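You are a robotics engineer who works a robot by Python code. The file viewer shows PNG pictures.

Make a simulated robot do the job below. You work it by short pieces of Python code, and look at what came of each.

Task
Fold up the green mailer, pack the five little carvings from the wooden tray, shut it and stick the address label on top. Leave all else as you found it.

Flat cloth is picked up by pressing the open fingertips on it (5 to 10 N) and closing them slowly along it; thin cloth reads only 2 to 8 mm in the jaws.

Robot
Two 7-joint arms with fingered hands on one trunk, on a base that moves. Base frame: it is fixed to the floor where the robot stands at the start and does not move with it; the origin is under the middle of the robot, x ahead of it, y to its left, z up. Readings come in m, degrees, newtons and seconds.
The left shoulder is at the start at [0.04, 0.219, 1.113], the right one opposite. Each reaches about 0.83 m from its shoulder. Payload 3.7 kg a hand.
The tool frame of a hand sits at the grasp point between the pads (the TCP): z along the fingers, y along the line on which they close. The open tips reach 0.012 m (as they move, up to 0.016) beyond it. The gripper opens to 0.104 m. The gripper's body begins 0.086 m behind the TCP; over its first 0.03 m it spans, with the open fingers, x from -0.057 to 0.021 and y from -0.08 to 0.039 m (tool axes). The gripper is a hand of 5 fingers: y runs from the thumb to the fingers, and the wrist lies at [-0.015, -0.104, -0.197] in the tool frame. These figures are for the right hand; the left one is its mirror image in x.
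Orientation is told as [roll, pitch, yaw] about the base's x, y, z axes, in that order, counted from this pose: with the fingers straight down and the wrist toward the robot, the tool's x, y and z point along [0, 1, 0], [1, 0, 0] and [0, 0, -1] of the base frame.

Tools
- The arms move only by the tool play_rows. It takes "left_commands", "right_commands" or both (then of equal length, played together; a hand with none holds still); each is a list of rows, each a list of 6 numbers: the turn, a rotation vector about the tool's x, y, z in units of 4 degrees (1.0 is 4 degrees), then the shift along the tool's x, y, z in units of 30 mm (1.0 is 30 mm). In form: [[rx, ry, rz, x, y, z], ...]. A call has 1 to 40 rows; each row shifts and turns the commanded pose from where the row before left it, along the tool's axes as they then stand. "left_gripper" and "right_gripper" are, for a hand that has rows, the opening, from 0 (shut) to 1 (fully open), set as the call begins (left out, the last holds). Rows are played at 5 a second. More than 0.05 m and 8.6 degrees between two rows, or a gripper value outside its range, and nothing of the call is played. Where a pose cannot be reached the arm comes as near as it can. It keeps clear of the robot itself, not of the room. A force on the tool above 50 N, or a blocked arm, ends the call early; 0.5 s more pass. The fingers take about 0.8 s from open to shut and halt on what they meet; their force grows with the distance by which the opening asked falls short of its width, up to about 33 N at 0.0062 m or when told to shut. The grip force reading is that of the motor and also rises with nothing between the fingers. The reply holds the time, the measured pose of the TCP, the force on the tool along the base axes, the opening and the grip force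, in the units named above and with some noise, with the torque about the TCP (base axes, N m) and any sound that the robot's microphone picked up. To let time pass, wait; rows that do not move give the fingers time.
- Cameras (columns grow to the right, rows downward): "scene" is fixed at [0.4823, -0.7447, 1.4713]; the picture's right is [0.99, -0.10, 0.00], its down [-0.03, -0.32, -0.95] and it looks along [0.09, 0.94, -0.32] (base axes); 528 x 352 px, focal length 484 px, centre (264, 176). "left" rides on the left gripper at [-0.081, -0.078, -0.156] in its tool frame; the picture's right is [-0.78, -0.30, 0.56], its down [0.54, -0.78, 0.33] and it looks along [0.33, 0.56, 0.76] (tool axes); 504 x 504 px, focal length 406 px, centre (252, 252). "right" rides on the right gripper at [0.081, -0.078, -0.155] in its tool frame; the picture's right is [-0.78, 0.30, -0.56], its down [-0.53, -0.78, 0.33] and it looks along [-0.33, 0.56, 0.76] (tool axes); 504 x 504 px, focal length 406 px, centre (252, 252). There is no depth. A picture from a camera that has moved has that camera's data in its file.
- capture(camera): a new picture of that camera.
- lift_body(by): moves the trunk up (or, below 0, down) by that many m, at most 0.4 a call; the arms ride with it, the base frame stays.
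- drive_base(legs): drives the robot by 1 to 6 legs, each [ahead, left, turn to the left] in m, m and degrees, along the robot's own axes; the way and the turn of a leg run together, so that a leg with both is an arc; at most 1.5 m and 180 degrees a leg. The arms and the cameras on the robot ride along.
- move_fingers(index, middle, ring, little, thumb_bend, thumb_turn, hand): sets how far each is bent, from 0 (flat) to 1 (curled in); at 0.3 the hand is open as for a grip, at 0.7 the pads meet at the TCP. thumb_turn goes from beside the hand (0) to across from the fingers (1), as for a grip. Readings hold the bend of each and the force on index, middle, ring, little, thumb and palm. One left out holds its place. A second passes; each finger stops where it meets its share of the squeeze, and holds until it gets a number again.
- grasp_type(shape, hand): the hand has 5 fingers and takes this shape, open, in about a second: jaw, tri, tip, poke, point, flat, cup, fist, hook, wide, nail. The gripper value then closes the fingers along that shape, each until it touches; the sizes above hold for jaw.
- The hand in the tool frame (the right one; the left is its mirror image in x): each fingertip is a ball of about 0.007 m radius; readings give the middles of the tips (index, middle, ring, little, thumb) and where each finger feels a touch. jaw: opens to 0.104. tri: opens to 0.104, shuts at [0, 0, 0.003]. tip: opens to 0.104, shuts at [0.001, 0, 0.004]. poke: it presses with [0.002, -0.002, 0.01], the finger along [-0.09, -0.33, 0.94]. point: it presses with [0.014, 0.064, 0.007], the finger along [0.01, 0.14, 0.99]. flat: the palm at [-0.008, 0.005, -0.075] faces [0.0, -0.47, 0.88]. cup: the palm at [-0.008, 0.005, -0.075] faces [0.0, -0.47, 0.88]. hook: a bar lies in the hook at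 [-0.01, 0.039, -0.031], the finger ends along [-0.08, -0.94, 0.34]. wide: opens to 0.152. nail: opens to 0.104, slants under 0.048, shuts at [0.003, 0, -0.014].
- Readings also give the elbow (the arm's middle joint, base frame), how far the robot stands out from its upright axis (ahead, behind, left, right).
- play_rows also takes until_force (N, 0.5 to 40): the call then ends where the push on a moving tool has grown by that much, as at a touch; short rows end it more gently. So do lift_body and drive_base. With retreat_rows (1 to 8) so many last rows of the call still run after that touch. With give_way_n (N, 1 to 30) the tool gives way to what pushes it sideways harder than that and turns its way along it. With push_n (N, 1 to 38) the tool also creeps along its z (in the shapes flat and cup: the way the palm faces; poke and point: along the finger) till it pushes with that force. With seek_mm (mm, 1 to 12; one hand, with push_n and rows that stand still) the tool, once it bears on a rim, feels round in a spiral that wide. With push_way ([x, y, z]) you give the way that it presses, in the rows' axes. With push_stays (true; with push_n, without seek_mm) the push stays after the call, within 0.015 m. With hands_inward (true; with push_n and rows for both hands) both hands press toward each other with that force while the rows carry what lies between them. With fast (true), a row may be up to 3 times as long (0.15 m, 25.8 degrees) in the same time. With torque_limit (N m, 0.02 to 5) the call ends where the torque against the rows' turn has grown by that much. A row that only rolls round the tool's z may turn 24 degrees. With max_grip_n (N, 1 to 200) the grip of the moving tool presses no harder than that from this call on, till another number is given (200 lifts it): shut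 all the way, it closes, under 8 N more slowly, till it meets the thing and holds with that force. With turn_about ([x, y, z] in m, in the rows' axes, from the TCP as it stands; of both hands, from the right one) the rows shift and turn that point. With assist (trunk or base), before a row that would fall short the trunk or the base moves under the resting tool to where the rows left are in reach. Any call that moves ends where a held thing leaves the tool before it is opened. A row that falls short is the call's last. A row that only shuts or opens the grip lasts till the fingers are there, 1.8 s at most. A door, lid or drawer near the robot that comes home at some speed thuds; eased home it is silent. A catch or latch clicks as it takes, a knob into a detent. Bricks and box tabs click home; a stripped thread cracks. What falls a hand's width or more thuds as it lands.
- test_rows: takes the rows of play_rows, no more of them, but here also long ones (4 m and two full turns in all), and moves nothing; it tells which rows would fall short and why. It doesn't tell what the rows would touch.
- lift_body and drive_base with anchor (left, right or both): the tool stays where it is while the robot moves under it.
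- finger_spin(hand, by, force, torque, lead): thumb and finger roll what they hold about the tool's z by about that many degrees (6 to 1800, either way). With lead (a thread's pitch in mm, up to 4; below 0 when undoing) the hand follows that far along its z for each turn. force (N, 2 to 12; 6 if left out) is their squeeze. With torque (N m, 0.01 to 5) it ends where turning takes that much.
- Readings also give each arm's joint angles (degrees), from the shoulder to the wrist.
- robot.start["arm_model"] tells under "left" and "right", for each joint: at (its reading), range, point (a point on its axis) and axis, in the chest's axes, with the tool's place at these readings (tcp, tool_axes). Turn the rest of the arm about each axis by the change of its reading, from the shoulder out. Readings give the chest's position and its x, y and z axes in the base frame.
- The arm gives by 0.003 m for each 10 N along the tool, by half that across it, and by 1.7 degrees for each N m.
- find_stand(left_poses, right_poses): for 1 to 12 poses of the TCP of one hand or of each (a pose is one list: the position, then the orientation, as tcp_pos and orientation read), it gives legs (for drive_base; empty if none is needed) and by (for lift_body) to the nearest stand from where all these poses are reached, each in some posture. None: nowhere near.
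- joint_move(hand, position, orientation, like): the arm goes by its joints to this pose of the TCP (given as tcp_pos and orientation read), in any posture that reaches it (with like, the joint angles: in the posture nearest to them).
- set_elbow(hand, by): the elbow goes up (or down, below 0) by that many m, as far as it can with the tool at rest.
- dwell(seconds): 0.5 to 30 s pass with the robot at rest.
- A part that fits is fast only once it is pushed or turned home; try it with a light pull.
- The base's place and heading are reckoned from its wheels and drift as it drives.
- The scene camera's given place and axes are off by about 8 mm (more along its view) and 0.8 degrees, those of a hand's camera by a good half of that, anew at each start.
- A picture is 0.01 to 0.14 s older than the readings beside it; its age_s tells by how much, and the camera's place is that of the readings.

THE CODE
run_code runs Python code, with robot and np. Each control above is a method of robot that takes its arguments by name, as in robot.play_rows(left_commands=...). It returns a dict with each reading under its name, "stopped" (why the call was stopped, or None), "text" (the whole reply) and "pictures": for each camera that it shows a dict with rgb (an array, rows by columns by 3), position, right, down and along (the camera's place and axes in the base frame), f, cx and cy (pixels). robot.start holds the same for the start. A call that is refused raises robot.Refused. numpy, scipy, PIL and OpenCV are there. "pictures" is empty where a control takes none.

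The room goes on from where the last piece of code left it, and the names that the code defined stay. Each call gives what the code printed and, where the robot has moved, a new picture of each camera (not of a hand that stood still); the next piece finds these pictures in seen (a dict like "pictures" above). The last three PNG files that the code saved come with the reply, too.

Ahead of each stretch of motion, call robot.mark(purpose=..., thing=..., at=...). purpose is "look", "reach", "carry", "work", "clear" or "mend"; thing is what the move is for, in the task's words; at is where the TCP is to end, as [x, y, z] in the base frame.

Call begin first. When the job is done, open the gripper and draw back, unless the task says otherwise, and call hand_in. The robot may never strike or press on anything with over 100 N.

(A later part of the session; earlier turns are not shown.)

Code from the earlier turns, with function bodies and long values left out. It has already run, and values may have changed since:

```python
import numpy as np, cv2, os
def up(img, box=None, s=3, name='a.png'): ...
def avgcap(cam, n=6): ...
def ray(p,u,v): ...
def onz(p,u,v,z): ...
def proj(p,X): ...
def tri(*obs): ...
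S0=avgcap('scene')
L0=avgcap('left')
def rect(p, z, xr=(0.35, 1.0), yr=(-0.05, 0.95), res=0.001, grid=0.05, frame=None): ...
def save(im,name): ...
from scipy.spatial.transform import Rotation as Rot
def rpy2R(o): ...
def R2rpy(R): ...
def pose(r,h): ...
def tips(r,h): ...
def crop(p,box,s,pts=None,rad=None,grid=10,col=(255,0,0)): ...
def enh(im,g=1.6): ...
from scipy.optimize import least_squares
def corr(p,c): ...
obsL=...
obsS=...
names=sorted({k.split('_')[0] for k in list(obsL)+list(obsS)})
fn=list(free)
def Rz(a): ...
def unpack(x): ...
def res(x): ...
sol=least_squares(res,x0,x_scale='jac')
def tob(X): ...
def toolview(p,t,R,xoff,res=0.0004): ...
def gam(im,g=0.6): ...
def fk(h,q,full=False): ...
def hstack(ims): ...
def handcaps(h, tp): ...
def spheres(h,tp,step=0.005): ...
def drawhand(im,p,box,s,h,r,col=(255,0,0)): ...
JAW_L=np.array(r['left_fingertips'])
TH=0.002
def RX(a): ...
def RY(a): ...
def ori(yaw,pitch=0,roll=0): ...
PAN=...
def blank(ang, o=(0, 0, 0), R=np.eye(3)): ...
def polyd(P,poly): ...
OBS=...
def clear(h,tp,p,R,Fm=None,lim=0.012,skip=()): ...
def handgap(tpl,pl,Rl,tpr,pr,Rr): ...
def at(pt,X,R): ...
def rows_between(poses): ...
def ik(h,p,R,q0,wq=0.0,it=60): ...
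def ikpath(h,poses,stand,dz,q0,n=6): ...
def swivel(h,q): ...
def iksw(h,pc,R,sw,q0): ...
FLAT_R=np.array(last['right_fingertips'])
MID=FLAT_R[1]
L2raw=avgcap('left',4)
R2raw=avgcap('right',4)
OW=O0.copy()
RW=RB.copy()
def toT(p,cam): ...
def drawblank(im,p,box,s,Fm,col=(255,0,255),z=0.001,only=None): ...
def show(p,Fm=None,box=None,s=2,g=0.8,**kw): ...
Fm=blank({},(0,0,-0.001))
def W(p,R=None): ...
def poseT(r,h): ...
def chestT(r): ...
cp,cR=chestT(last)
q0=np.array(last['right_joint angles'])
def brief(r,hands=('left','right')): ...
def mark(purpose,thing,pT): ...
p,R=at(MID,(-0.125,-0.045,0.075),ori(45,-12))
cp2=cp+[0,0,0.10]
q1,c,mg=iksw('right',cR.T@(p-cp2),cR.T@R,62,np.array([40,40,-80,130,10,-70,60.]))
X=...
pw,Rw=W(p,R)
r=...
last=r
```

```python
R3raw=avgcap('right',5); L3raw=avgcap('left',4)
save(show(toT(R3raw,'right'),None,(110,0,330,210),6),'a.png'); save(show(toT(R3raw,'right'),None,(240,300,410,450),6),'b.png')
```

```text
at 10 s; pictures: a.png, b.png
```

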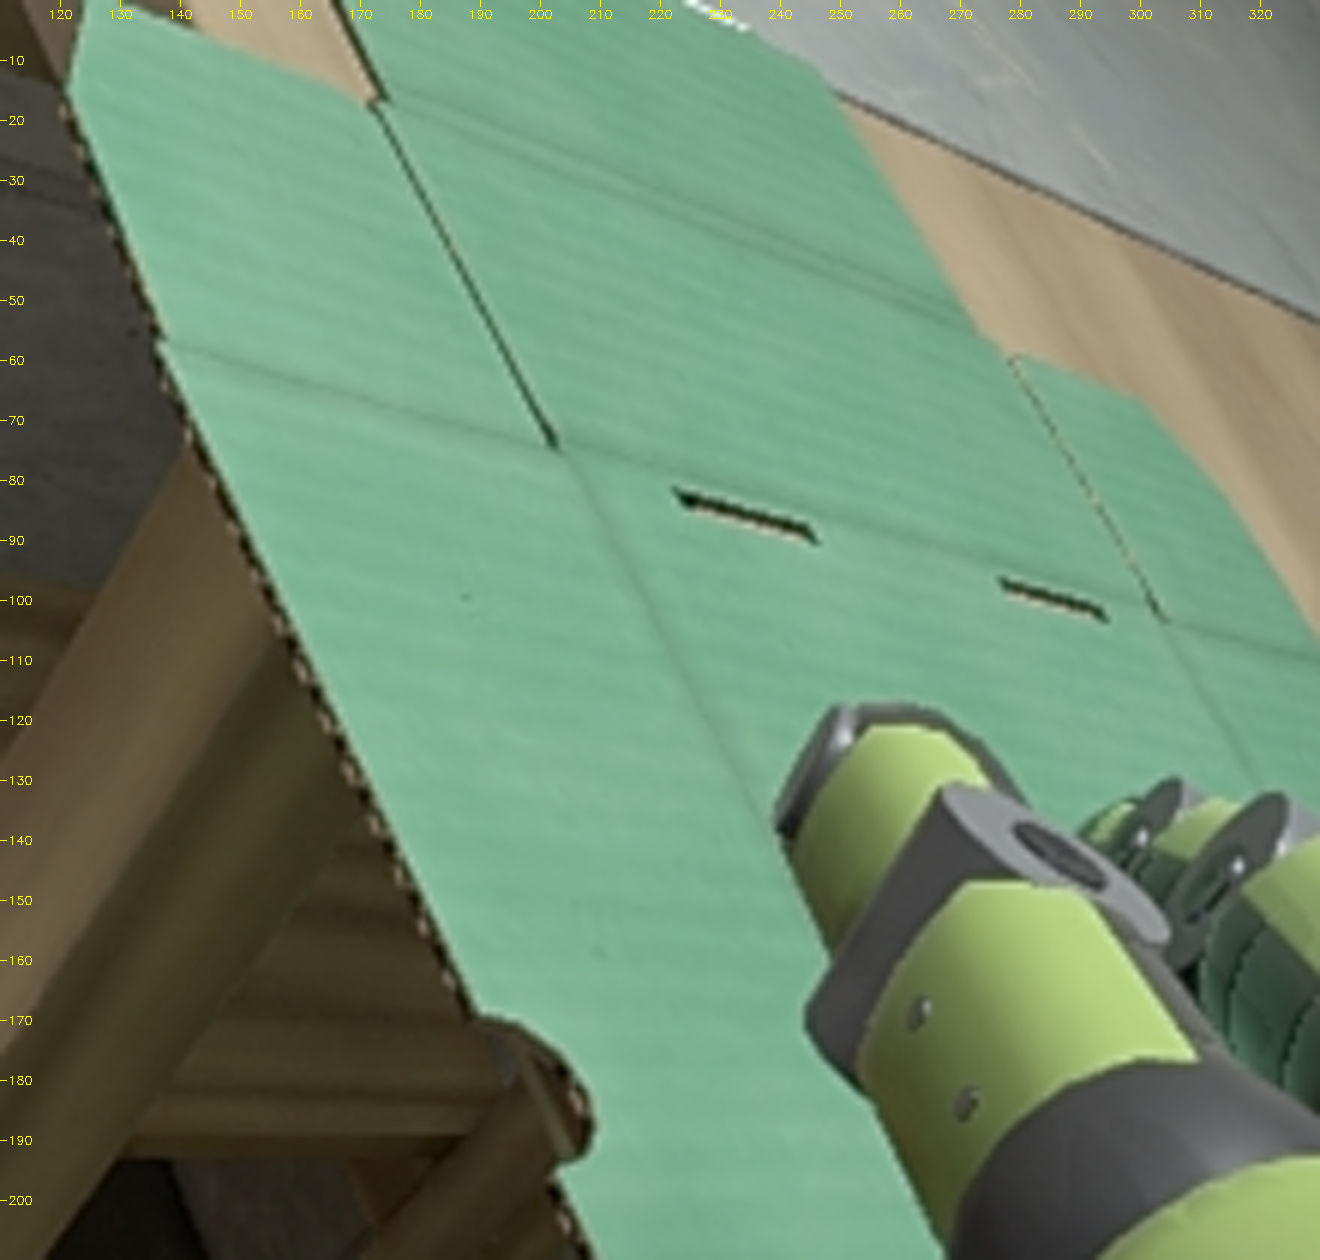

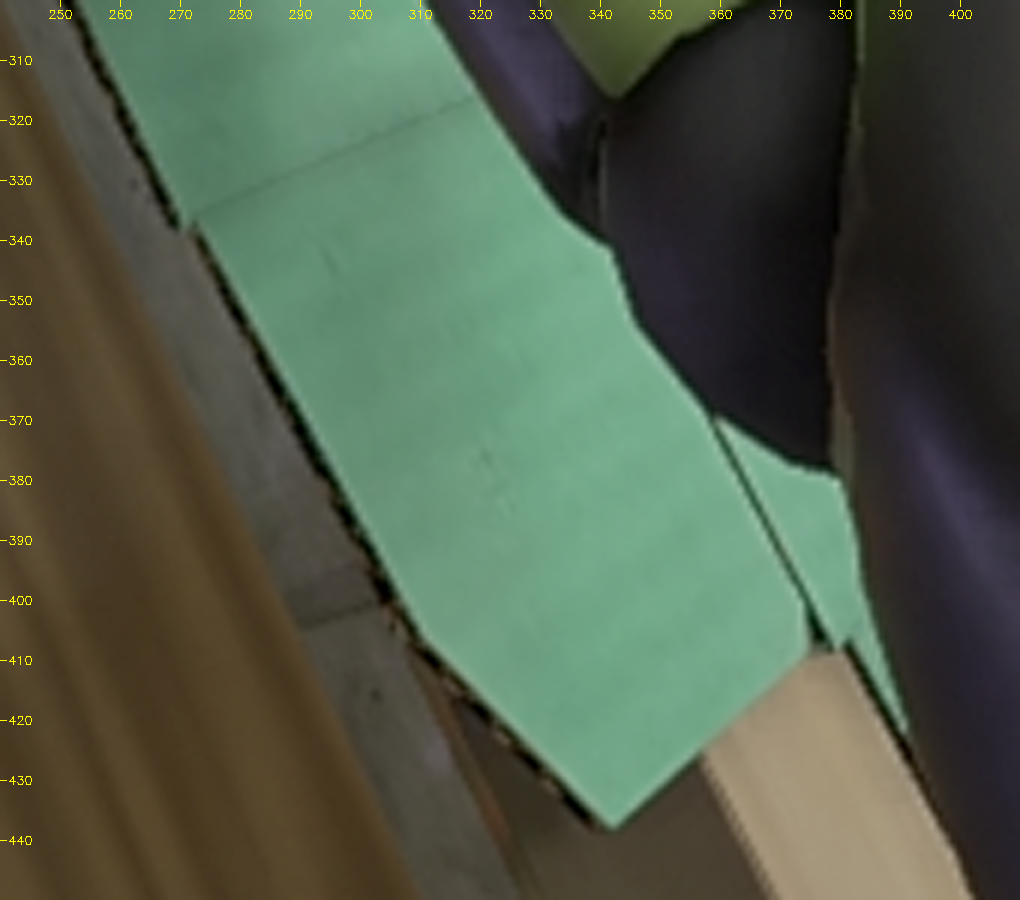

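```python
from scipy.ndimage import gaussian_filter1d
from scipy.spatial.transform import Slerp
CMD={'left':poseT(last,'left'),'right':(p.copy(),R.copy())}
def dense(P,pt,blend,n=240):
    X=np.array([p+R@pt for p,R in P]); Rs=Rot.from_matrix([R for p,R in P])
    dl=np.linalg.norm(np.diff(X,axis=0),axis=1); da=np.degrees((Rs[:-1].inv()*Rs[1:]).magnitude())
    seg=np.maximum(np.hypot(dl,da*0.003),1e-6); s=np.r_[0,np.cumsum(seg)]; u=np.linspace(0,s[-1],n)
    Xd=np.stack([np.interp(u,s,X[:,k]) for k in range(3)],1); Q=Slerp(s,Rs)(np.clip(u,0,s[-1])).as_quat()
    for i in range(1,n):
        if Q[i]@Q[i-1]<0: Q[i]*=-1
    sg=blend/(s[-1]/n)
    if len(P)>2 and sg>0.5:
        def sm(A):
            m=min(n-1,int(4*sg)+1); E=np.vstack([2*A[0]-A[m:0:-1],A,2*A[-1]-A[-2:-m-2:-1]]); return gaussian_filter1d(E,sg,axis=0,mode='nearest')[m:-m]
        Xd=sm(Xd); Q=sm(Q)
    return Xd,Rot.from_quat(Q)
def path(h,wps,pt=(0,0,0),v=0.16,w=36,blend=0.008,n=None,start=None,ease=True):
    pt=np.array(pt,float); P=[start or CMD[h]]+list(wps); Xd,Rd=dense(P,pt,blend)
    Pd=Xd-Rd.apply(pt)
    dt=np.maximum.reduce([np.linalg.norm(np.diff(Xd,axis=0),axis=1)/v,np.linalg.norm(np.diff(Pd,axis=0),axis=1)/0.22,np.degrees((Rd[:-1].inv()*Rd[1:]).magnitude())/w])+1e-9
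    t=np.r_[0,np.cumsum(dt)]; N0=int(np.ceil(t[-1]/0.2))
    N=n or max(N0+(2 if ease and N0>1 else 0),1)
    wv=np.minimum(1,np.minimum(np.arange(N)+1,N-np.arange(N))/3.) if ease else np.ones(N)
    tt=np.clip(np.r_[0,np.cumsum(wv)]/wv.sum()*t[-1],0,t[-1])
    Rk=Slerp(t,Rd)(tt); Pk=np.stack([np.interp(tt,t,Xd[:,k]) for k in range(3)],1)-Rk.apply(pt)
    out=[(Pk[i],Rk[i].as_matrix()) for i in range(N+1)]; out[0]=P[0]; out[-1]=P[-1]
    return out
def test(h,P):
    return robot.test_rows(**{h+'_commands':rows_between(P)})['text'].split('\n')[0]
LOG=[]
def play(left=None,right=None,quiet=False,**kw):
    global last
    Ps={k:list(v) for k,v in (('left',left),('right',right)) if v is not None}; N=max(len(v) for v in Ps.values())
    for v in Ps.values(): v+=[v[-1]]*(N-len(v))
    i=0
    while i<N-1:
        j=min(N-1,i+40); r=robot.play_rows(**{k+'_commands':rows_between(v[i:j+1]) for k,v in Ps.items()},**kw); last=r; LOG.append(r)
        for k,v in Ps.items(): CMD[k]=v[j] if not r['stopped'] else poseT(r,k)
        if r['stopped']: break
        i=j
    if not quiet:
        brief(r,tuple(Ps))
        for k,v in Ps.items(): print('  off plan',k,np.round((poseT(r,k)[0]-v[-1][0])*1000,1),round(np.degrees(Rot.from_matrix(poseT(r,k)[1].T@v[-1][1]).magnitude()),1))
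    return r
def scan(h,tp,P,Fm,other=None,lim=0.012,every=1,skip=()):
    for i,(p,R) in enumerate(P):
        if i%every and i!=len(P)-1: continue
        F_=Fm(i) if callable(Fm) else Fm
        c=clear(h,tp,p,R,F_,lim,skip); g=''
        if other is not None:
            gg=handgap(tp,p,R,other[0],*other[1]) if h=='left' else handgap(other[0],*other[1],tp,p,R)
            g=gg if gg[0]<30 else ''
        if c or g: print('   row',i,c,g)
RLh=ori(-80,1.2)
PL=path('left',[(np.array([-0.01,0.075,0.12]),ori(-72,1)),(np.array([0.025,0.035,0.05]),RLh),(np.array([0.025,0.035,0.022]),RLh)],v=0.2,blend=0.015)
print(len(PL),test('left',PL)); scan('left',JAW_L,PL,Fm,(FLAT_R,CMD['right']))
```

```text
16 every row is in reach
   row 15 table:middle 11 base:middle 10
at 10 s; pictures: scene
```

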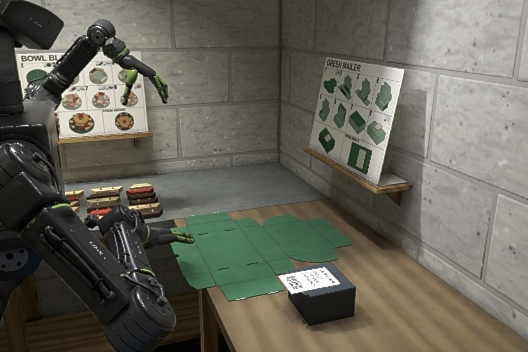

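```python
mark('reach','base of the green mailer',(0.025,0.035,0.010))
r=play(left=PL)
L4raw=avgcap('left',3)
P=path('left',[(np.array([0.025,0.035,0.002]),RLh)],n=8,ease=False)
r=play(left=P,until_force=5)
print(r['text'])
def tipsT(r,h):
    p,R=poseT(r,h); return p+np.array(r[h+'_fingertips'])@R.T
print(tipsT(r,'left'))
```

```text
t 14.1 stopped: None
  left T [0.0248 0.0354 0.0234] [ -0.1   1.2 -80. ] F [ 1.1 -0.1  0. ] w 0.1035 gf 0.1 ff [0.0, 0.0, 0.1, 0.0, 0.0, 0.1] q [48, 32, -43, 77, 80, -78, -54] elb [-0.24  0.26  0.19]
  > left joints allow a turn about the tool's z of: [110.0, -160.0]
  off plan left [-0.2  0.4  1.4] 0.1
t 15.9 stopped: stopped in row 7 (left hand): the force on the tool changed by as much as was asked; the commanded pose now lies on the row's line, as far along as the tool got
  left T [0.0246 0.0345 0.0137] [  0.    0.8 -80.1] F [0.4 0.5 1.8] w 0.1034 gf 0.0 ff [0.0, 2.2, 0.1, 0.0, 0.1, 0.0] q [47, 31, -43, 76, 80, -77, -55] elb [-0.24  0.25  0.18]
  > left_touch: [-, [0.0099, 0.0619, 0.0114], -, -, -]
  > left joints allow a turn about the tool's z of: [80.0, -140.0]
  > stopped in row 7 (left hand): the force on the tool changed by as much as was asked; the commanded pose now lies on the row's line, as far along as the tool got
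  off plan left [-0.4 -0.5 11.7] 0.4
time: 15.9
left_tcp_pos: [0.5257, 0.5511, 0.8651]
left_orientation: [0.0, 0.8, -66.2]
left_force: [0.3, 0.6, 1.8]
left_ft_torque: [-0.05, -0.08, -0.03]
left_grip_width: 0.1034
left_grasp_force: 0.0
left_shape: jaw
left_bend: [0.3, 0.3, 0.3, 0.3, 0.3, 0.97]
left_finger forces: [0.0, 2.2, 0.1, 0.0, 0.1, 0.0]
left_fingertips: [[-0.0061, 0.0581, 0.0026], [0.011, 0.0587, 0.0042], [0.0275, 0.0607, -0.0002], [0.0431, 0.0577, -0.0187], [0.0001, -0.0592, 0.0015]]
left_touch: [-, [0.0099, 0.0619, 0.0114], -, -, -]
left_joint angles: [47.3, 31.3, -43.1, 76.2, 79.5, -77.0, -54.9]
left_elbow: [0.212, 0.6972, 1.0345]
right_tcp_pos: [0.3404, 0.3585, 0.8891]
right_orientation: [0.1, -11.9, 59.0]
right_force: [-0.4, 0.2, -0.5]
right_ft_torque: [-0.02, 0.02, 0.02]
right_grip_width: 0.0
right_grasp_force: 0.0
right_shape: flat
right_bend: [0.0, 0.0, 0.0, 0.0, 0.7, 0.0]
right_finger forces: [0.0, 0.0, 0.0, 0.0, 0.0, 0.0]
right_fingertips: [[0.012, 0.0959, -0.0239], [-0.0115, 0.1039, -0.0171], [-0.0323, 0.0963, -0.0245], [-0.0552, 0.0771, -0.0379], [0.0399, 0.0562, -0.0467]]
right_joint angles: [39.9, 35.6, -82.5, 138.7, 7.9, -71.4, 51.9]
right_elbow: [0.36, -0.0484, 1.0072]
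left joints allow a turn about the tool's z of: [80.0, -140.0]
trunk travel left (down, up): [-0.449, 0.023]
robot x, y, heading: [0.0537, 0.2766, 14.3]
stands out: [0.591, 0.307, 0.451, 0.452]
chest position: [0.0557, 0.2747, 1.212]
chest axes: [[0.9692, 0.2461, -0.0019], [-0.2461, 0.9693, -0.0004], [0.0017, 0.0009, 1.0]]
stopped in row 7 (left hand): the force on the tool changed by as much as was asked; the commanded pose now lies on the row's line, as far along as the tool got
[[ 0.0286 -0.0237  0.0103]
 [ 0.0455 -0.0213  0.0087]
 [ 0.0621 -0.0205  0.013 ]
 [ 0.077  -0.0151  0.0316]
 [ 0.0145  0.0929  0.013 ]]
at 16 s; pictures: scene, left
```

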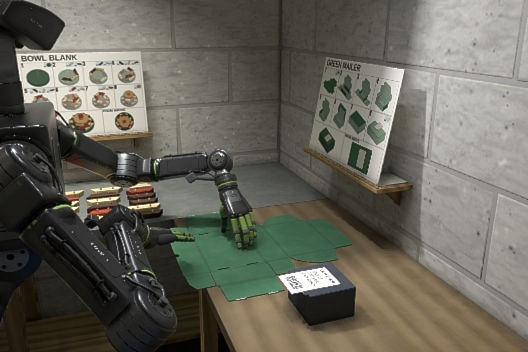

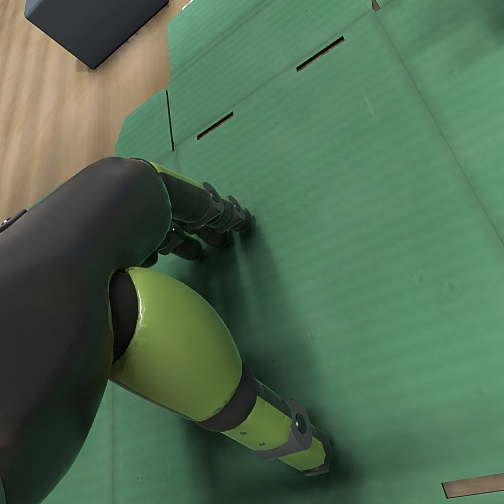

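```python
L5raw=avgcap('left',5)
def dark_centroid(p,u,v,rad):
    # middle of a slot: where the picture is not green
    im=p['rgb'].astype(float); g=im[...,1]-im[...,0]; yy,xx=np.mgrid[0:im.shape[0],0:im.shape[1]]
    m=(np.hypot(xx+.5-u,yy+.5-v)<rad); bg=np.median(g[m]); w=np.clip((bg-g)/bg-0.45,0,0.5)*m
    return float((w*(xx+.5)).sum()/w.sum()),float((w*(yy+.5)).sum()/w.sum())
c3=lambda a,b:(a/3,b/3); c4=lambda a,b:(320+a/4,b/4); c6=lambda a,b:(110+a/6,b/6); c6b=lambda a,b:(240+a/6,300+b/6)
V=[('L',L0,0,obsL),('S',S0,0,obsS),
('R',R2raw,1,{'sF_R':c3(459,1065),'sB_R':c3(560,854),'tF_R':c3(828,1257),'tB_R':c3(881,1053),'inF_R':c3(800,1342),'inB_R':c3(894,983),'eF_R':c3(553,1449),'eB_R':c3(792,771),'lB_R':c3(657,628),'lB_L':c3(140,259),'ft_R':c3(304,1432),'bF_R':c3(424,1186),'bB_R':c3(611,779)}),
('L',L2raw,1,{'sB_L':c4(565,539),'tB_L':c4(103,845),'tF_L':c4(224,1049),'inF_L':c4(288,1128),'inB_L':c4(73,772),'dt_L':c4(68,256),'lB_L':c4(381,321),'eB_L':c4(192,517),'bB_L':c4(476,471),'eF_L':c4(675,1167),'otF_L':c4(540,1003)}),
('R',R3raw,1,{'sF_L':c6(746,515),'sB_L':c6(1054,599),'bF_L':c6(560,440),'bB_L':c6(1162,616),'ft_L':c6(158,340),'n_L':c6(478,1014),'n_R':c6(556,1168),'otF_L':c6(372,99),'inB_L':c6(817,70),'eB_L':c6(1143,400),'ft_R':c6b(183,232),'eF_R':c6b(613,829),'otF_R':c6b(834,650)}),
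('L',L5raw,1,{'sF_R':dark_centroid(L5raw,320.5,53.5,36),'sB_R':dark_centroid(L5raw,215,125.5,28)})]
print(V[-1][3])
nV=len(V); x1=np.r_[sol.x,np.zeros(3),np.zeros(6*nV)]; n0=len(sol.x)
def res2(x):
    C_,o,a,B_,F_=unpack(x[:n0]); R_=Rz(a); r=list(res(x[:n0]))[2*(len(obsL)+len(obsS)):]
    dr=x[n0:n0+3]
    for i,(c,p,moved,ob) in enumerate(V):
        e=x[n0+3+6*i:n0+9+6*i]; k='SLR'.index(c); q=corr(corr(p,x[6*k:6*k+6]),e)
        oo,RR_=(o+np.r_[dr[:2],0],Rz(a+dr[2])) if moved else (o,R_)
        for key,uv in ob.items():
            n,s=key.split('_'); X=oo+RR_@np.array([B_[n][0],B_[n][1]*(1 if s=='L' else -1),0]); r+=list((proj(q,X)-uv)/0.6)
        r+=list(e[:3]/(0.0008 if c!='S' else 1e-5))+list(e[3:]/(0.002 if c!='S' else 1e-5))
    r+=list(dr/np.array([0.01,0.01,1.0]))+[(o[2]-0.8526)/0.0007]
    return np.array(r)
s2=least_squares(res2,x1,x_scale='jac',loss='soft_l1'); x=s2.x
C,o,a,B,F=unpack(x[:n0]); print('rms',np.sqrt(np.mean(s2.fun**2)),o,a,'drift',x[n0:n0+3]); print(x[:18].reshape(3,6)); print(x[n0+3:].reshape(-1,6)*1000)
print({n:np.round(B[n],4).tolist() for n in names})
for n in fn: print(n,Rz(a).T@(F[n]-o))
```

```text
{'sF_R': (320.27592813877783, 54.26690428118175), 'sB_R': (215.56892365794442, 125.93606690045858)}
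rms 0.5921202279560067 [0.5092 0.5108 0.8524] 13.8885236555691 drift [-0.0015  0.0019  0.2668]
[[ 0.0014 -0.0026  0.0205  0.0113  0.0035  0.0014]
 [-0.0033  0.0035  0.0004 -0.0031 -0.0004  0.0073]
 [ 0.0056  0.0015  0.0034  0.0003  0.0027 -0.0012]]
[[ 0.3435 -0.0627  0.0591 -0.0353  0.6156  0.0205]
 [-0.     -0.0001  0.      0.0001 -0.      0.    ]
 [ 0.4931  0.2657 -0.3784 -0.6837  1.0103 -0.4364]
 [-0.5488  0.0553 -0.0261  0.0881 -1.8372 -0.3315]
 [ 0.2957  0.0665  0.5066  0.0948  0.7046  0.0223]
 [ 0.3211 -0.0744 -0.0776  0.1856  0.4479  0.2617]]
{'bB': [0.0762, 0.1164], 'bF': [-0.0762, 0.1169], 'dt': [0.2627, 0.1659], 'eB': [0.1264, 0.1854], 'eF': [-0.1258, 0.1862], 'ft': [-0.1437, 0.1156], 'inB': [0.0692, 0.2597], 'inF': [-0.0692, 0.2597], 'lB': [0.1454, 0.1075], 'lF': [0.2894, 0.1074], 'n': [-0.144, 0.011], 'otB': [0.0767, 0.1878], 'otF': [-0.0759, 0.1879], 'sB': [0.0395, 0.1116], 'sF': [-0.04, 0.1116], 'tB': [0.0397, 0.2624], 'tF': [-0.0395, 0.2625]}
lab_nl [ 0.0316 -0.3124  0.0715]
lab_fl [ 0.1455 -0.3112  0.0731]
lab_fr [ 0.145  -0.3884  0.0732]
lab_nr [ 0.0311 -0.3891  0.0718]
d_bnr [ 0.0648 -0.4094 -0.0004]
d_bnl [ 0.0662 -0.2916 -0.0017]
d_tfr [ 0.1717 -0.4089  0.0709]
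d_tfl [ 0.1722 -0.292   0.071 ]
d_tnr [ 0.0632 -0.4082  0.0718]
d_tnl [ 0.066  -0.2912  0.0699]
at 16 s; pictures: none, as the robot has not moved
```

```python
def setframe(o_,R_):
    global OW,RW
    for h in CMD:
        pw,Rw=W(*CMD[h]); CMD[h]=((pw-o_)@R_,R_.T@Rw)
    OW,RW=o_.copy(),R_.copy()
CAL={'scene':x[0:6].copy(),'left':x[6:12].copy(),'right':x[12:18].copy()}; O0=o.copy(); RB=Rz(a)
setframe(o+np.r_[x[n0:n0+2],0],Rz(a+x[n0+2]))
# refined sizes
PAN['F']=('base',(-.076,0),(0,1),[(-.144,-.1155),(-.076,-.1155),(-.076,.1155),(-.144,.1155)])
PAN['B']=('base',(.076,0),(0,-1),[(.076,-.1155),(.145,-.1155),(.145,.1155),(.076,.1155)])
PAN['lid']=('B',(.145,0),(0,-1),[(.145,-.1075),(.290,-.1075),(.290,.1075),(.145,.1075)])
PAN['T']=('lid',(.290,0),(0,-1),[(.290,-.102),(.343,-.102),(.353,-.088),(.353,.088),(.343,.102),(.290,.102)])
for s,sg in (('L',1),('R',-1)):
    m=lambda P:[(x_,y_*sg) for x_,y_ in P]
    PAN['eF'+s]=('F',(0,.115*sg),(sg,0),m([(-.078,.115),(-.078,.182),(-.082,.186),(-.126,.186),(-.140,.160),(-.1425,.115)]))
    PAN['eB'+s]=('B',(0,.115*sg),(sg,0),m([(.078,.115),(.078,.182),(.082,.186),(.126,.186),(.140,.160),(.1425,.115)]))
    PAN['D'+s]=('lid',(0,.1075*sg),(sg,0),m([(.146,.1075),(.150,.121),(.163,.139),(.182,.154),(.205,.166),(.263,.166),(.283,.1075)]))
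    PAN['S'+s]=('base',(0,.117*sg),(sg,0),m([(-.076,.117),(.076,.117),(.076,.1875),(-.076,.1875)]))
    PAN['rim'+s]=('S'+s,(0,.1875*sg),(sg,0),m([(-.0725,.1875),(.0725,.1875),(.0725,.1935),(-.0725,.1935)]))
    PAN['I'+s]=('rim'+s,(0,.1935*sg),(sg,0),m([(-.0725,.1935),(.0725,.1935),(.0692,.260),(.053,.263),(-.053,.263),(-.0692,.260)]))
OBS['table']=((-.105,-.93,-.035),(.44,.258,-.002)); OBS['parts']=((-0.6,0.30,0),(-0.08,0.7,0.035))
def gap(h,tp,p,R,Fm,names_):
    sp,nm=spheres(h,tp); X=p+sp[:,:3]@R.T; best=(9,None,None)
    for n in names_:
        Rp,t=Fm[n]; L=(X-t)@Rp; d=np.hypot(polyd(L[:,:2],PAN[n][3]),L[:,2])-sp[:,3]-TH/2; i=d.argmin()
        if d[i]<best[0]: best=(d[i],str(nm[i]),n)
    return best
def touch(h,tp,pt,R,Fm,panel,xy,names_=None,g0=0.0,side=-1):
    # pose with tool point pt over flat point xy of the panel, moved along the normal till the hand just touches
    Rp,t=Fm[panel]; X0=t+Rp@np.array([xy[0],xy[1],0]); nrm=side*Rp[:,2]; d=0.07
    for _ in range(40):
        p,_R=at(pt,X0+nrm*d,R); g=gap(h,tp,p,R,Fm,names_ or [panel])[0]-g0
        d-=g
        if abs(g)<1e-4: break
    return p,R
BO=np.array([0,0,-0.001]); BR=np.eye(3)
FLAT_R=np.array([[0.012,0.096,-0.024],[-0.0113,0.104,-0.0165],[-0.0326,0.097,-0.024],[-0.0546,0.076,-0.036],[0.040,0.056,-0.0465]]); MID=FLAT_R[1]; IDX=FLAT_R[0]
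wps=[at(MID,(-0.165,-0.072,0.03),ori(43,-16)),at(MID,(-0.172,-0.075,-0.022),ori(40,-20)),at(MID,(-0.131,-0.05,-0.031),ori(40,-20))]
for th in range(0,121,15):
    F_=blank({'F':th},BO); R=ori(40,-20+th/120*12)
    wps.append(touch('right',FLAT_R,MID,R,F_,'F',(-0.076-0.054+0.004*th/120,-0.05),['F','eFR']))
    print(th,wps[-1][0]+R@MID,clear('right',FLAT_R,*wps[-1],F_,0.01))
PR=path('right',wps,pt=MID,v=0.07,blend=0.004); print(len(PR),test('right',PR))
holdL=(np.array([0.025,0.035,0.0085]),ori(-80,-1.5))
scan('right',FLAT_R,PR[:14],blank({},BO),None,0.008); print(handgap(JAW_L,*holdL,FLAT_R,*PR[-1]),clear('left',JAW_L,*holdL,blank({'F':120},BO),0.04))
print(CMD['left'][0],poseT(last,'left')[0],tipsT(last,'left')[:,2],(holdL[0]+JAW_L@holdL[1].T)[:,2])
```

```text
0 [-0.13   -0.05   -0.0279] F:ring 0 eFR:little 3
15 [-0.1334 -0.05   -0.0084] F:ring 0 eFR:little 2
30 [-0.1312 -0.05    0.0094] F:little 0 eFR:little 2
45 [-0.126  -0.05    0.0232] F:little 0 eFR:little 4
60 [-0.1167 -0.05    0.0355] F:little -0 eFR:little 6
75 [-0.1052 -0.05    0.0445] F:ring 0 eFR:little 7
90 [-0.0913 -0.05    0.05  ] F:ring -0 eFR:little 8
105 [-0.0761 -0.05    0.0513] F:ring -0 eFR:little 10
120 [-0.0608 -0.05    0.048 ] F:ring 0
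24 every row is in reach
   row 12 F:ring 6 eFR:little 8 
   row 13 F:ring -2 eFR:little 1 
(79, 'index', 'middle') table:thumb -0 base:thumb -2 B:ring 10 SL:thumb 16
[0.0268 0.0328 0.0127] [0.0268 0.0328 0.0127] [0.0093 0.0077 0.0121 0.0306 0.0121] [0.0074 0.0058 0.0103 0.0287 0.0055]
at 16 s; pictures: scene
```

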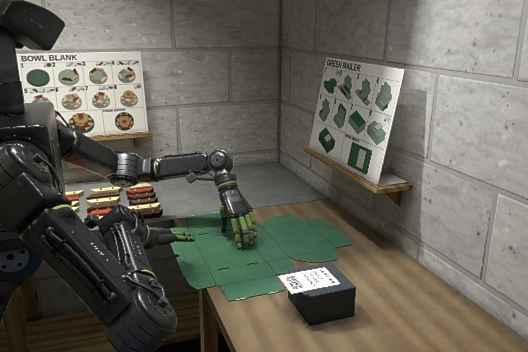

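```python
holdL=(np.r_[CMD['left'][0][:2],0.0082],ori(-80,-1.5))
wA=[at(MID,(-0.165,-0.062,0.03),ori(43,-16)),at(MID,(-0.174,-0.066,-0.026),ori(40,-20)),at(MID,(-0.131,-0.04,-0.033),ori(40,-20))]
PR=path('right',wA,pt=MID,v=0.12,blend=0.006); PL=path('left',[holdL],n=5)
scan('right',FLAT_R,PR,blank({},BO),None,0.008)
mark('reach','front wall of the green mailer',PR[-1][0])
r=play(left=PL,right=PR); print(tipsT(r,'left')); print(tipsT(r,'right'))
```

```text
row 8 F:ring 7 
   row 9 F:ring 5 
t 18.3 stopped: None
  left T [0.0265 0.0331 0.0095] [  0.2  -1.2 -80.1] F [-0.2  1.7  4.5] w 0.1034 gf 0.0 ff [0.1, 2.5, 0.1, 0.0, 1.5, 0.0] q [46, 32, -42, 76, 81, -76, -56] elb [-0.25  0.26  0.18]
  right T [-0.2079 -0.0912 -0.0841] [  0.2 -20.1  39.9] F [0.2 0.1 0. ] w 0.0 gf 0.0 ff [0.0, 0.0, 0.0, 0.1, 0.0, 0.0] q [22, 34, -88, 118, -27, -52, 66] elb [-0.35 -0.5   0.11]
  > left_touch: [-, [0.0081, 0.0619, 0.011], -, -, [-0.0005, -0.0603, 0.0075]]
  > left joints allow a turn about the tool's z of: [110.0, -160.0]
  > right joints allow a turn about the tool's z of: [100.0, -100.0]
  off plan left [-0.3  0.3  1.3] 0.4
  off plan right [ 0.9 -0.6  0. ] 0.2
[[ 0.0305 -0.0252  0.0081]
 [ 0.0481 -0.0228  0.008 ]
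 [ 0.064  -0.0219  0.0111]
 [ 0.0788 -0.0159  0.0296]
 [ 0.016   0.0915  0.0055]]
[[-0.1528 -0.0295 -0.0286]
 [-0.1293 -0.0399 -0.0299]
 [-0.1242 -0.0633 -0.0281]
 [-0.1268 -0.0954 -0.0222]
 [-0.2053 -0.0372 -0.0208]]
at 18 s; pictures: scene, right
```

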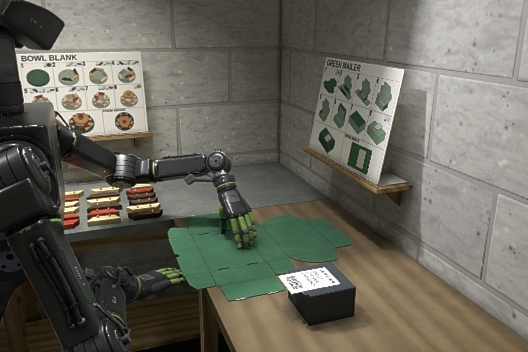

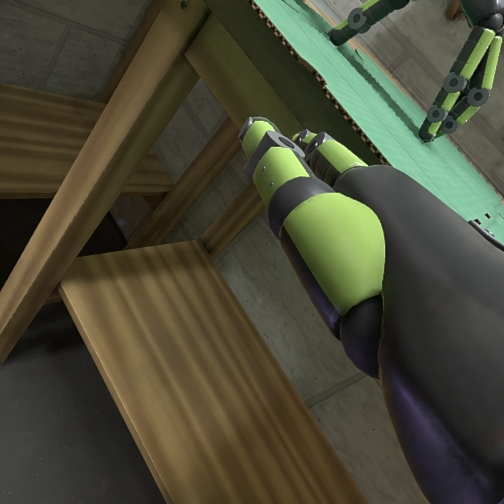

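```python
def frontpose(th,g0=0.0): 
    return touch('right',FLAT_R,MID,ori(40,-20+th/120*12),blank({'F':th},BO),'F',(-0.076-0.054+0.004*th/120,-0.04),['F','eFR'],g0)
PR=path('right',[frontpose(t) for t in range(0,121,15)],pt=MID,v=0.06,blend=0.003)
PL=path('left',[(holdL[0]-[0,0,0.001],holdL[1])],n=2)
mark('work','front wall of the green mailer',PR[-1][0])
r=play(left=PL,right=PR); print(tipsT(r,'right'))
def look(n=3,cams=('scene','left','right')): return {c:toT(avgcap(c,n),c) for c in cams}
Vw=look(); Fm=blank({'F':120},BO)
save(hstack([show(Vw['right'],Fm,None,2),show(Vw['scene'],Fm,(150,160,300,330),5)]),'a.png')
```

```text
t 21.6 stopped: None
  left T [0.0285 0.0328 0.0099] [  0.4  -1.3 -80.1] F [2.8 0.1 7.6] w 0.0956 gf 0.1 ff [0.0, 2.3, 0.1, 0.0, 5.0, 0.0] q [46, 32, -42, 76, 81, -76, -57] elb [-0.25  0.26  0.18]
  right T [-0.1462 -0.0971  0.0184] [ 0.  -7.8 40.1] F [-2.6 -0.5 -2.3] w 0.0 gf 0.1 ff [0.0, 0.0, 3.7, 0.0, 0.0, 0.1] q [43, 30, -79, 127, 15, -71, 51] elb [-0.26 -0.48  0.15]
  > left_touch: [-, [0.0074, 0.0601, 0.0114], -, -, [-0.0023, -0.0607, 0.0078]]
  > right_touch: [-, -, [-0.0385, 0.1072, -0.0259], -, -]
  > left joints allow a turn about the tool's z of: [90.0, -160.0]
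  > right joints allow a turn about the tool's z of: [70.0, -240.0]
  off plan left [ 1.6 -0.   2.7] 0.4
  off plan right [-1.  -1.1  1.3] 0.2
[[-0.0838 -0.0288  0.0551]
 [-0.0614 -0.0389  0.0514]
 [-0.0527 -0.0618  0.0582]
 [-0.0567 -0.0945  0.0654]
 [-0.1342 -0.0348  0.0723]]
at 22 s; pictures: scene, right, left, a.png
```

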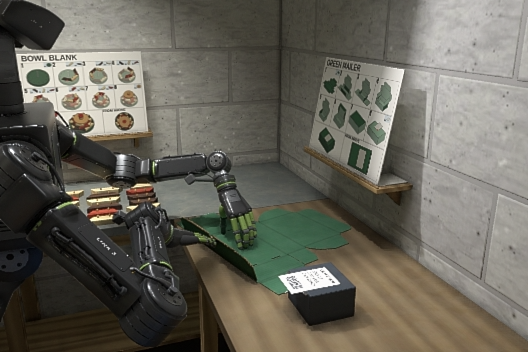

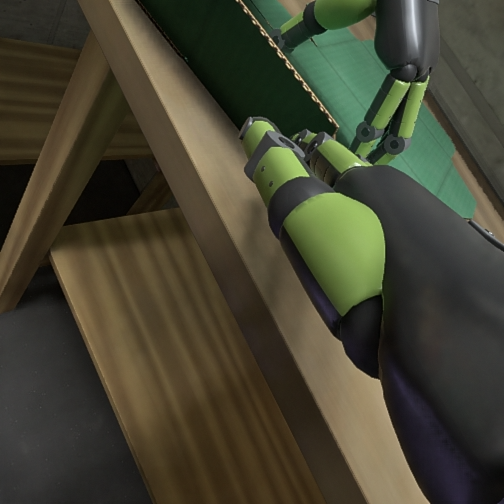

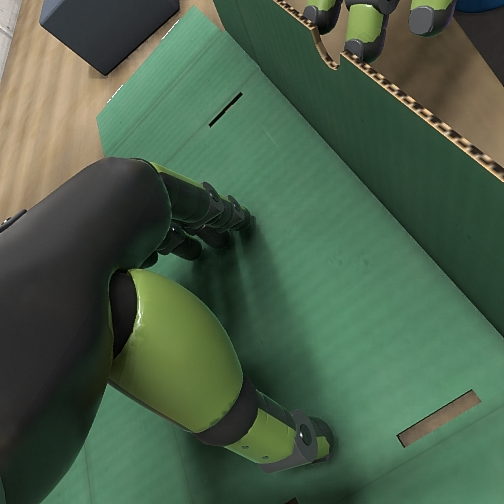

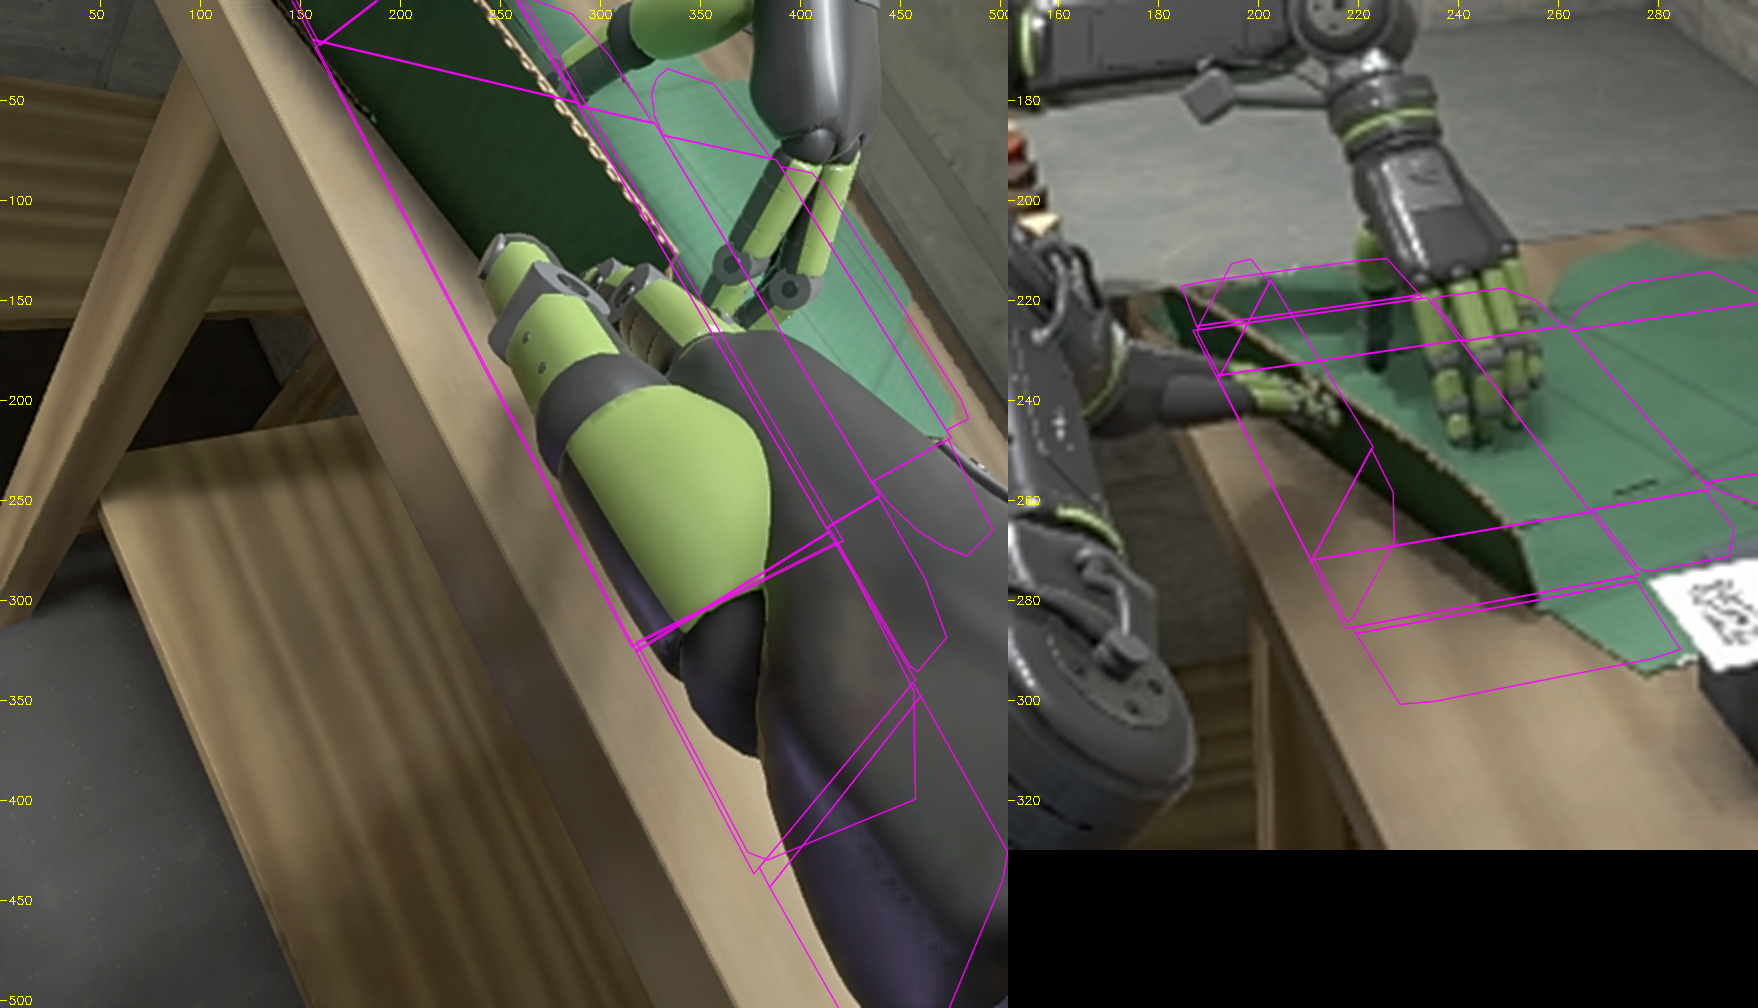

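```python
def fit(obs,ang,free=(),o=None,yaw=0.,full=False,base=True,R0=None):
    o=np.array(BO if o is None else o,float)
    def un(x):
        a=dict(ang); a.update({n:x[6+i] for i,n in enumerate(free)})
        oo=o+(x[:3] if full else np.r_[x[:2],0])*(1 if base else 0)
        RR_=Rz(yaw+(x[3] if base else 0))@(RY(x[4])@RX(x[5]) if full else np.eye(3))
        return a,oo,RR_
    def f(x):
        a,oo,RR_=un(x); F_=blank(a,oo,RR_); r=[]
        for p,pan,xy,uv in obs:
            Rp,t=F_[pan]; r+=list(proj(p,t+Rp@np.array([xy[0],xy[1],xy[2] if len(xy)>2 else 0.001]))-uv)
        return np.r_[r,x[:3]*0.1,x[3:6]*1e-3,(x[6:]-x0_[6:])*1e-3]
    x0_=np.r_[np.zeros(6),[ang.get(n,0) for n in free]]
    s=least_squares(f,x0_,x_scale=np.r_[[.001]*3,[1]*(3+len(free))]); a,oo,RR_=un(s.x)
    print('fit o',oo,'rpy',np.round(Rot.from_matrix(RR_).as_euler('xyz',degrees=True),1),{n:round(float(a[n]),1) for n in free},'res',np.round(s.fun[:2*len(obs)],1))
    return a,oo,RR_
Lc=Vw['left']; Sc=Vw['scene']
obs=[(Lc,'base',(-.0398,-.1116),(226,110)),(Lc,'base',(-.0398,.1116),(440,419)),(Lc,'base',(-.076,-.117),(261,69)),(Lc,'IR',(-.0692,-.260),(193,8)),(Lc,'F',(-.144,.011),(343,54)),(Lc,'F',(-.144,-.011),(315,28)),
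(Sc,'IR',(-.0692,-.260),(150+(1647-1008)/5,160+675/5)),(Sc,'base',(.0398,-.1116),(150+(1636-1008)/5,160+488/5))]
ANG,BO,BR=fit(obs,{'F':100},['F'],yaw=15)
Fm=blank(ANG,BO,BR)
save(hstack([show(Lc,Fm,None,2),show(Sc,Fm,(170,190,370,335),4)]),'a.png')
print([np.round(Fm['IR'][1]+Fm['IR'][0]@np.array([x_,y_,0]),3) for x_,y_ in PAN['IR'][3]])
d=np.abs(Sc['rgb'].astype(int)-S0['rgb'].astype(int)).sum(-1); save(hstack([crop({'rgb':S0['rgb']},(265,250,375,335),5,grid=0),crop({'rgb':Sc['rgb']},(265,250,375,335),5,grid=0)]),'b.png')
```

```text
fit o [ 0.0404 -0.0071 -0.001 ] rpy [ 0.   0.  16.9] {'F': 72.3} res [-1.4  0.3  0.5  1.  -0.6 -1.9 -1.2 -2.6  1.  -1.3 -1.   1.6  1.6 -0.2  1.2  0.2]
[array([ 0.027, -0.213, -0.001]), array([ 0.166, -0.171, -0.001]), array([ 0.182, -0.236, -0.001]), array([ 0.168, -0.243, -0.001]), array([ 0.066, -0.274, -0.001]), array([ 0.05 , -0.276, -0.001])]
at 22 s; pictures: a.png, b.png
```

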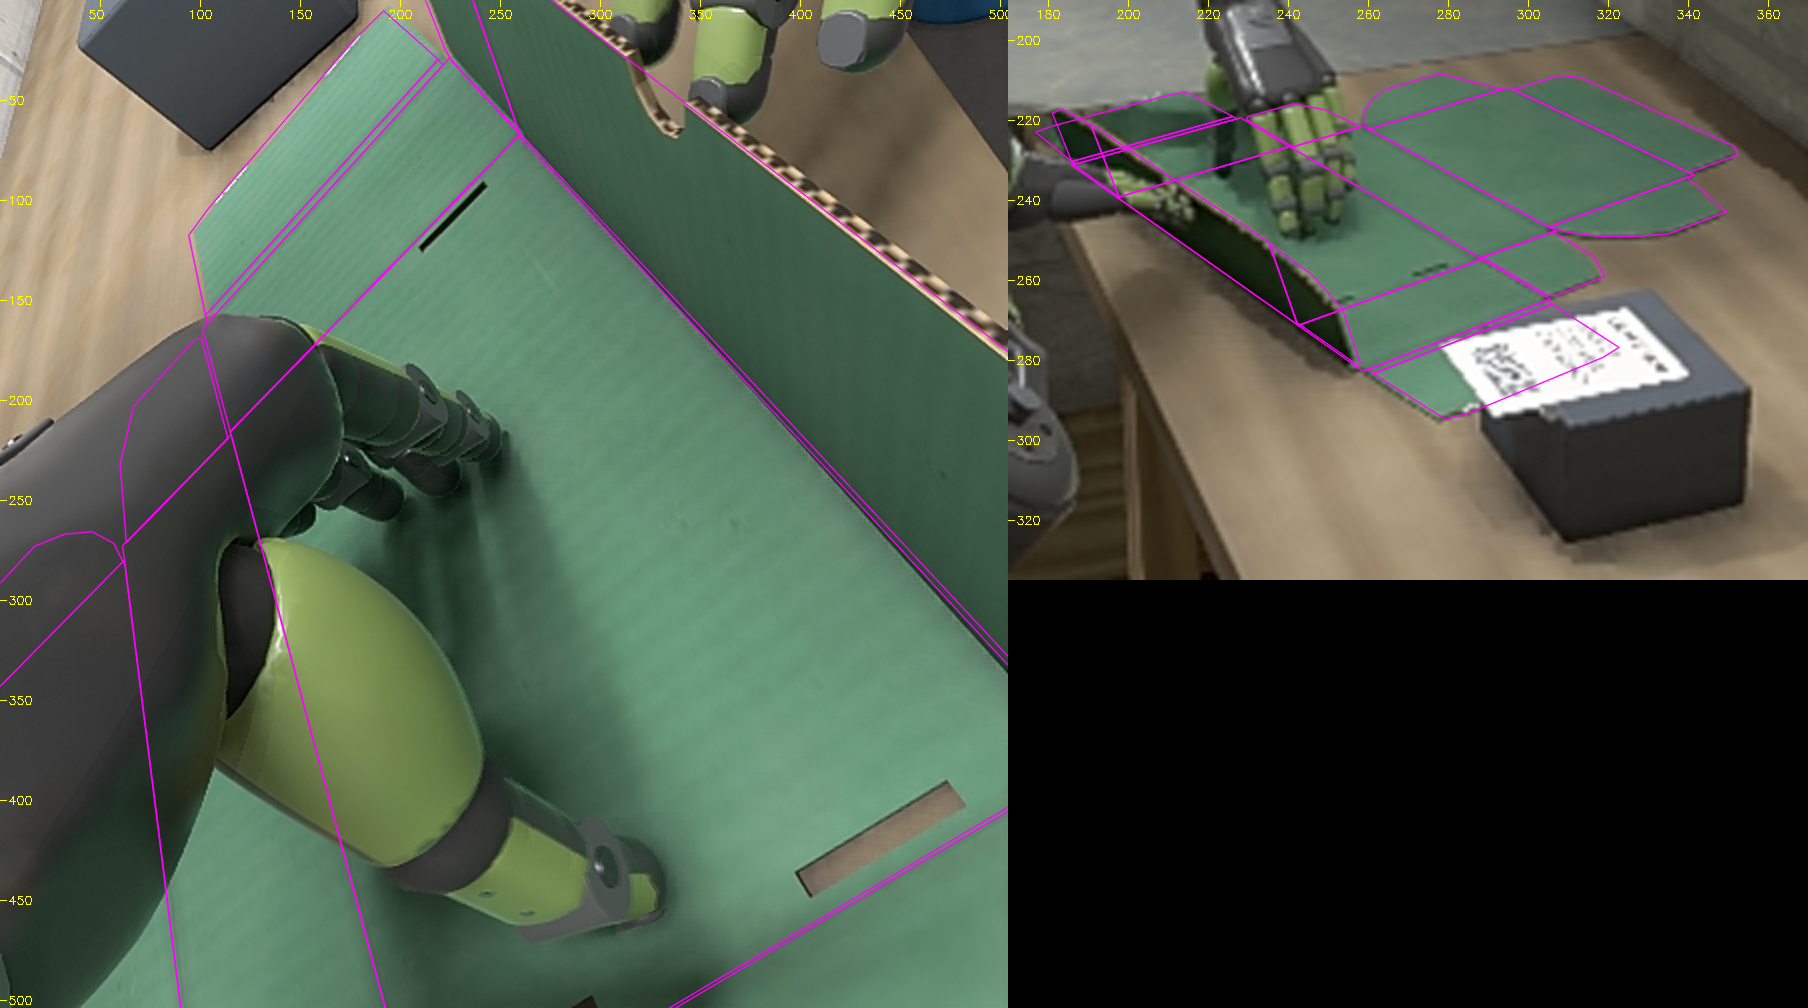

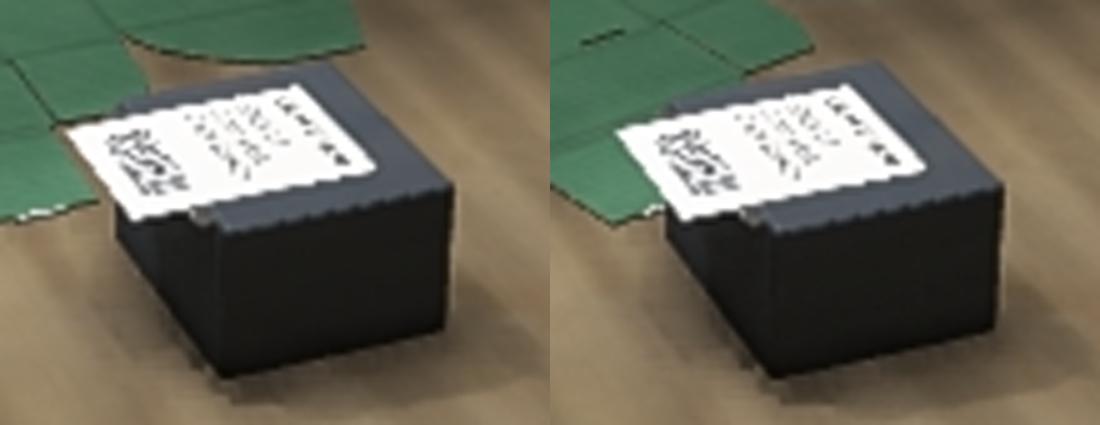

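```python
print(last['left_bend'],last['left_fingertips'])
pL,RL_=CMD['left']
mark('work','base of the green mailer',pL)
P=path('left',[(pL-[0,0,0.001],RL_@RY(0)@RX(0))],n=1); 
Rn=ori(-80,0.3,-2.0)
P=path('left',[(pL-[0,0,0.001],Rn)],n=3)+[(pL-[0,0,0.001],Rn)]*3
print((JAW_L@Rn.T)[:,2])
r=play(left=P,push_n=18,push_stays=True); print(r['left_bend']); print(tipsT(r,'left')); brief(r,('right',))
```

```text
[0.3, 0.31, 0.3, 0.3, 0.36, 0.98] [[-0.0067, 0.0588, 0.0025], [0.0097, 0.0584, 0.0025], [0.0275, 0.0607, -0.0002], [0.0431, 0.0577, -0.0187], [-0.0011, -0.0568, 0.0019]]
[-0.0027 -0.0049 -0.0011  0.0169 -0.0012]
t 23.8 stopped: None
  left T [0.0277 0.0322 0.0107] [ -1.1  -1.1 -79.7] F [-1.7  4.  18.1] w 0.0932 gf 0.1 ff [0.0, 16.8, 0.0, 0.1, 1.1, 0.1] q [47, 31, -42, 74, 81, -76, -56] elb [-0.24  0.25  0.18]
  > left_mean force: [-2.95, 2.62, 17.55]
  > left_touch: [-, [0.0136, 0.061, 0.011], -, -, [-0.0023, -0.0592, 0.0094]]
  > right_mean force: [-1.66, -1.81, -1.85]
  > right_touch: [-, -, [-0.0381, 0.1053, -0.0239], -, -]
  > left joints allow a turn about the tool's z of: [60.0, -160.0]
  off plan left [ 0.9 -0.5  4.5] 1.7
[0.3, 0.31, 0.3, 0.3, 0.38, 0.97]
[[ 0.0316 -0.0268  0.0095]
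 [ 0.0486 -0.0226  0.0091]
 [ 0.0657 -0.0225  0.0116]
 [ 0.0808 -0.0164  0.0297]
 [ 0.0169  0.0876  0.008 ]]
t 23.8 stopped: None
  right T [-0.1484 -0.0947  0.0182] [-0.2 -8.1 40. ] F [-2.1 -1.8 -0.9] w 0.0 gf 0.2 ff [0.0, 0.1, 2.9, 0.1, 0.0, 0.1] q [43, 30, -79, 127, 15, -71, 51] elb [-0.26 -0.48  0.15]
  > left_mean force: [-2.95, 2.62, 17.55]
  > left_touch: [-, [0.0136, 0.061, 0.011], -, -, [-0.0023, -0.0592, 0.0094]]
  > right_mean force: [-1.66, -1.81, -1.85]
  > right_touch: [-, -, [-0.0381, 0.1053, -0.0239], -, -]
  > left joints allow a turn about the tool's z of: [60.0, -160.0]
at 24 s; pictures: scene
```

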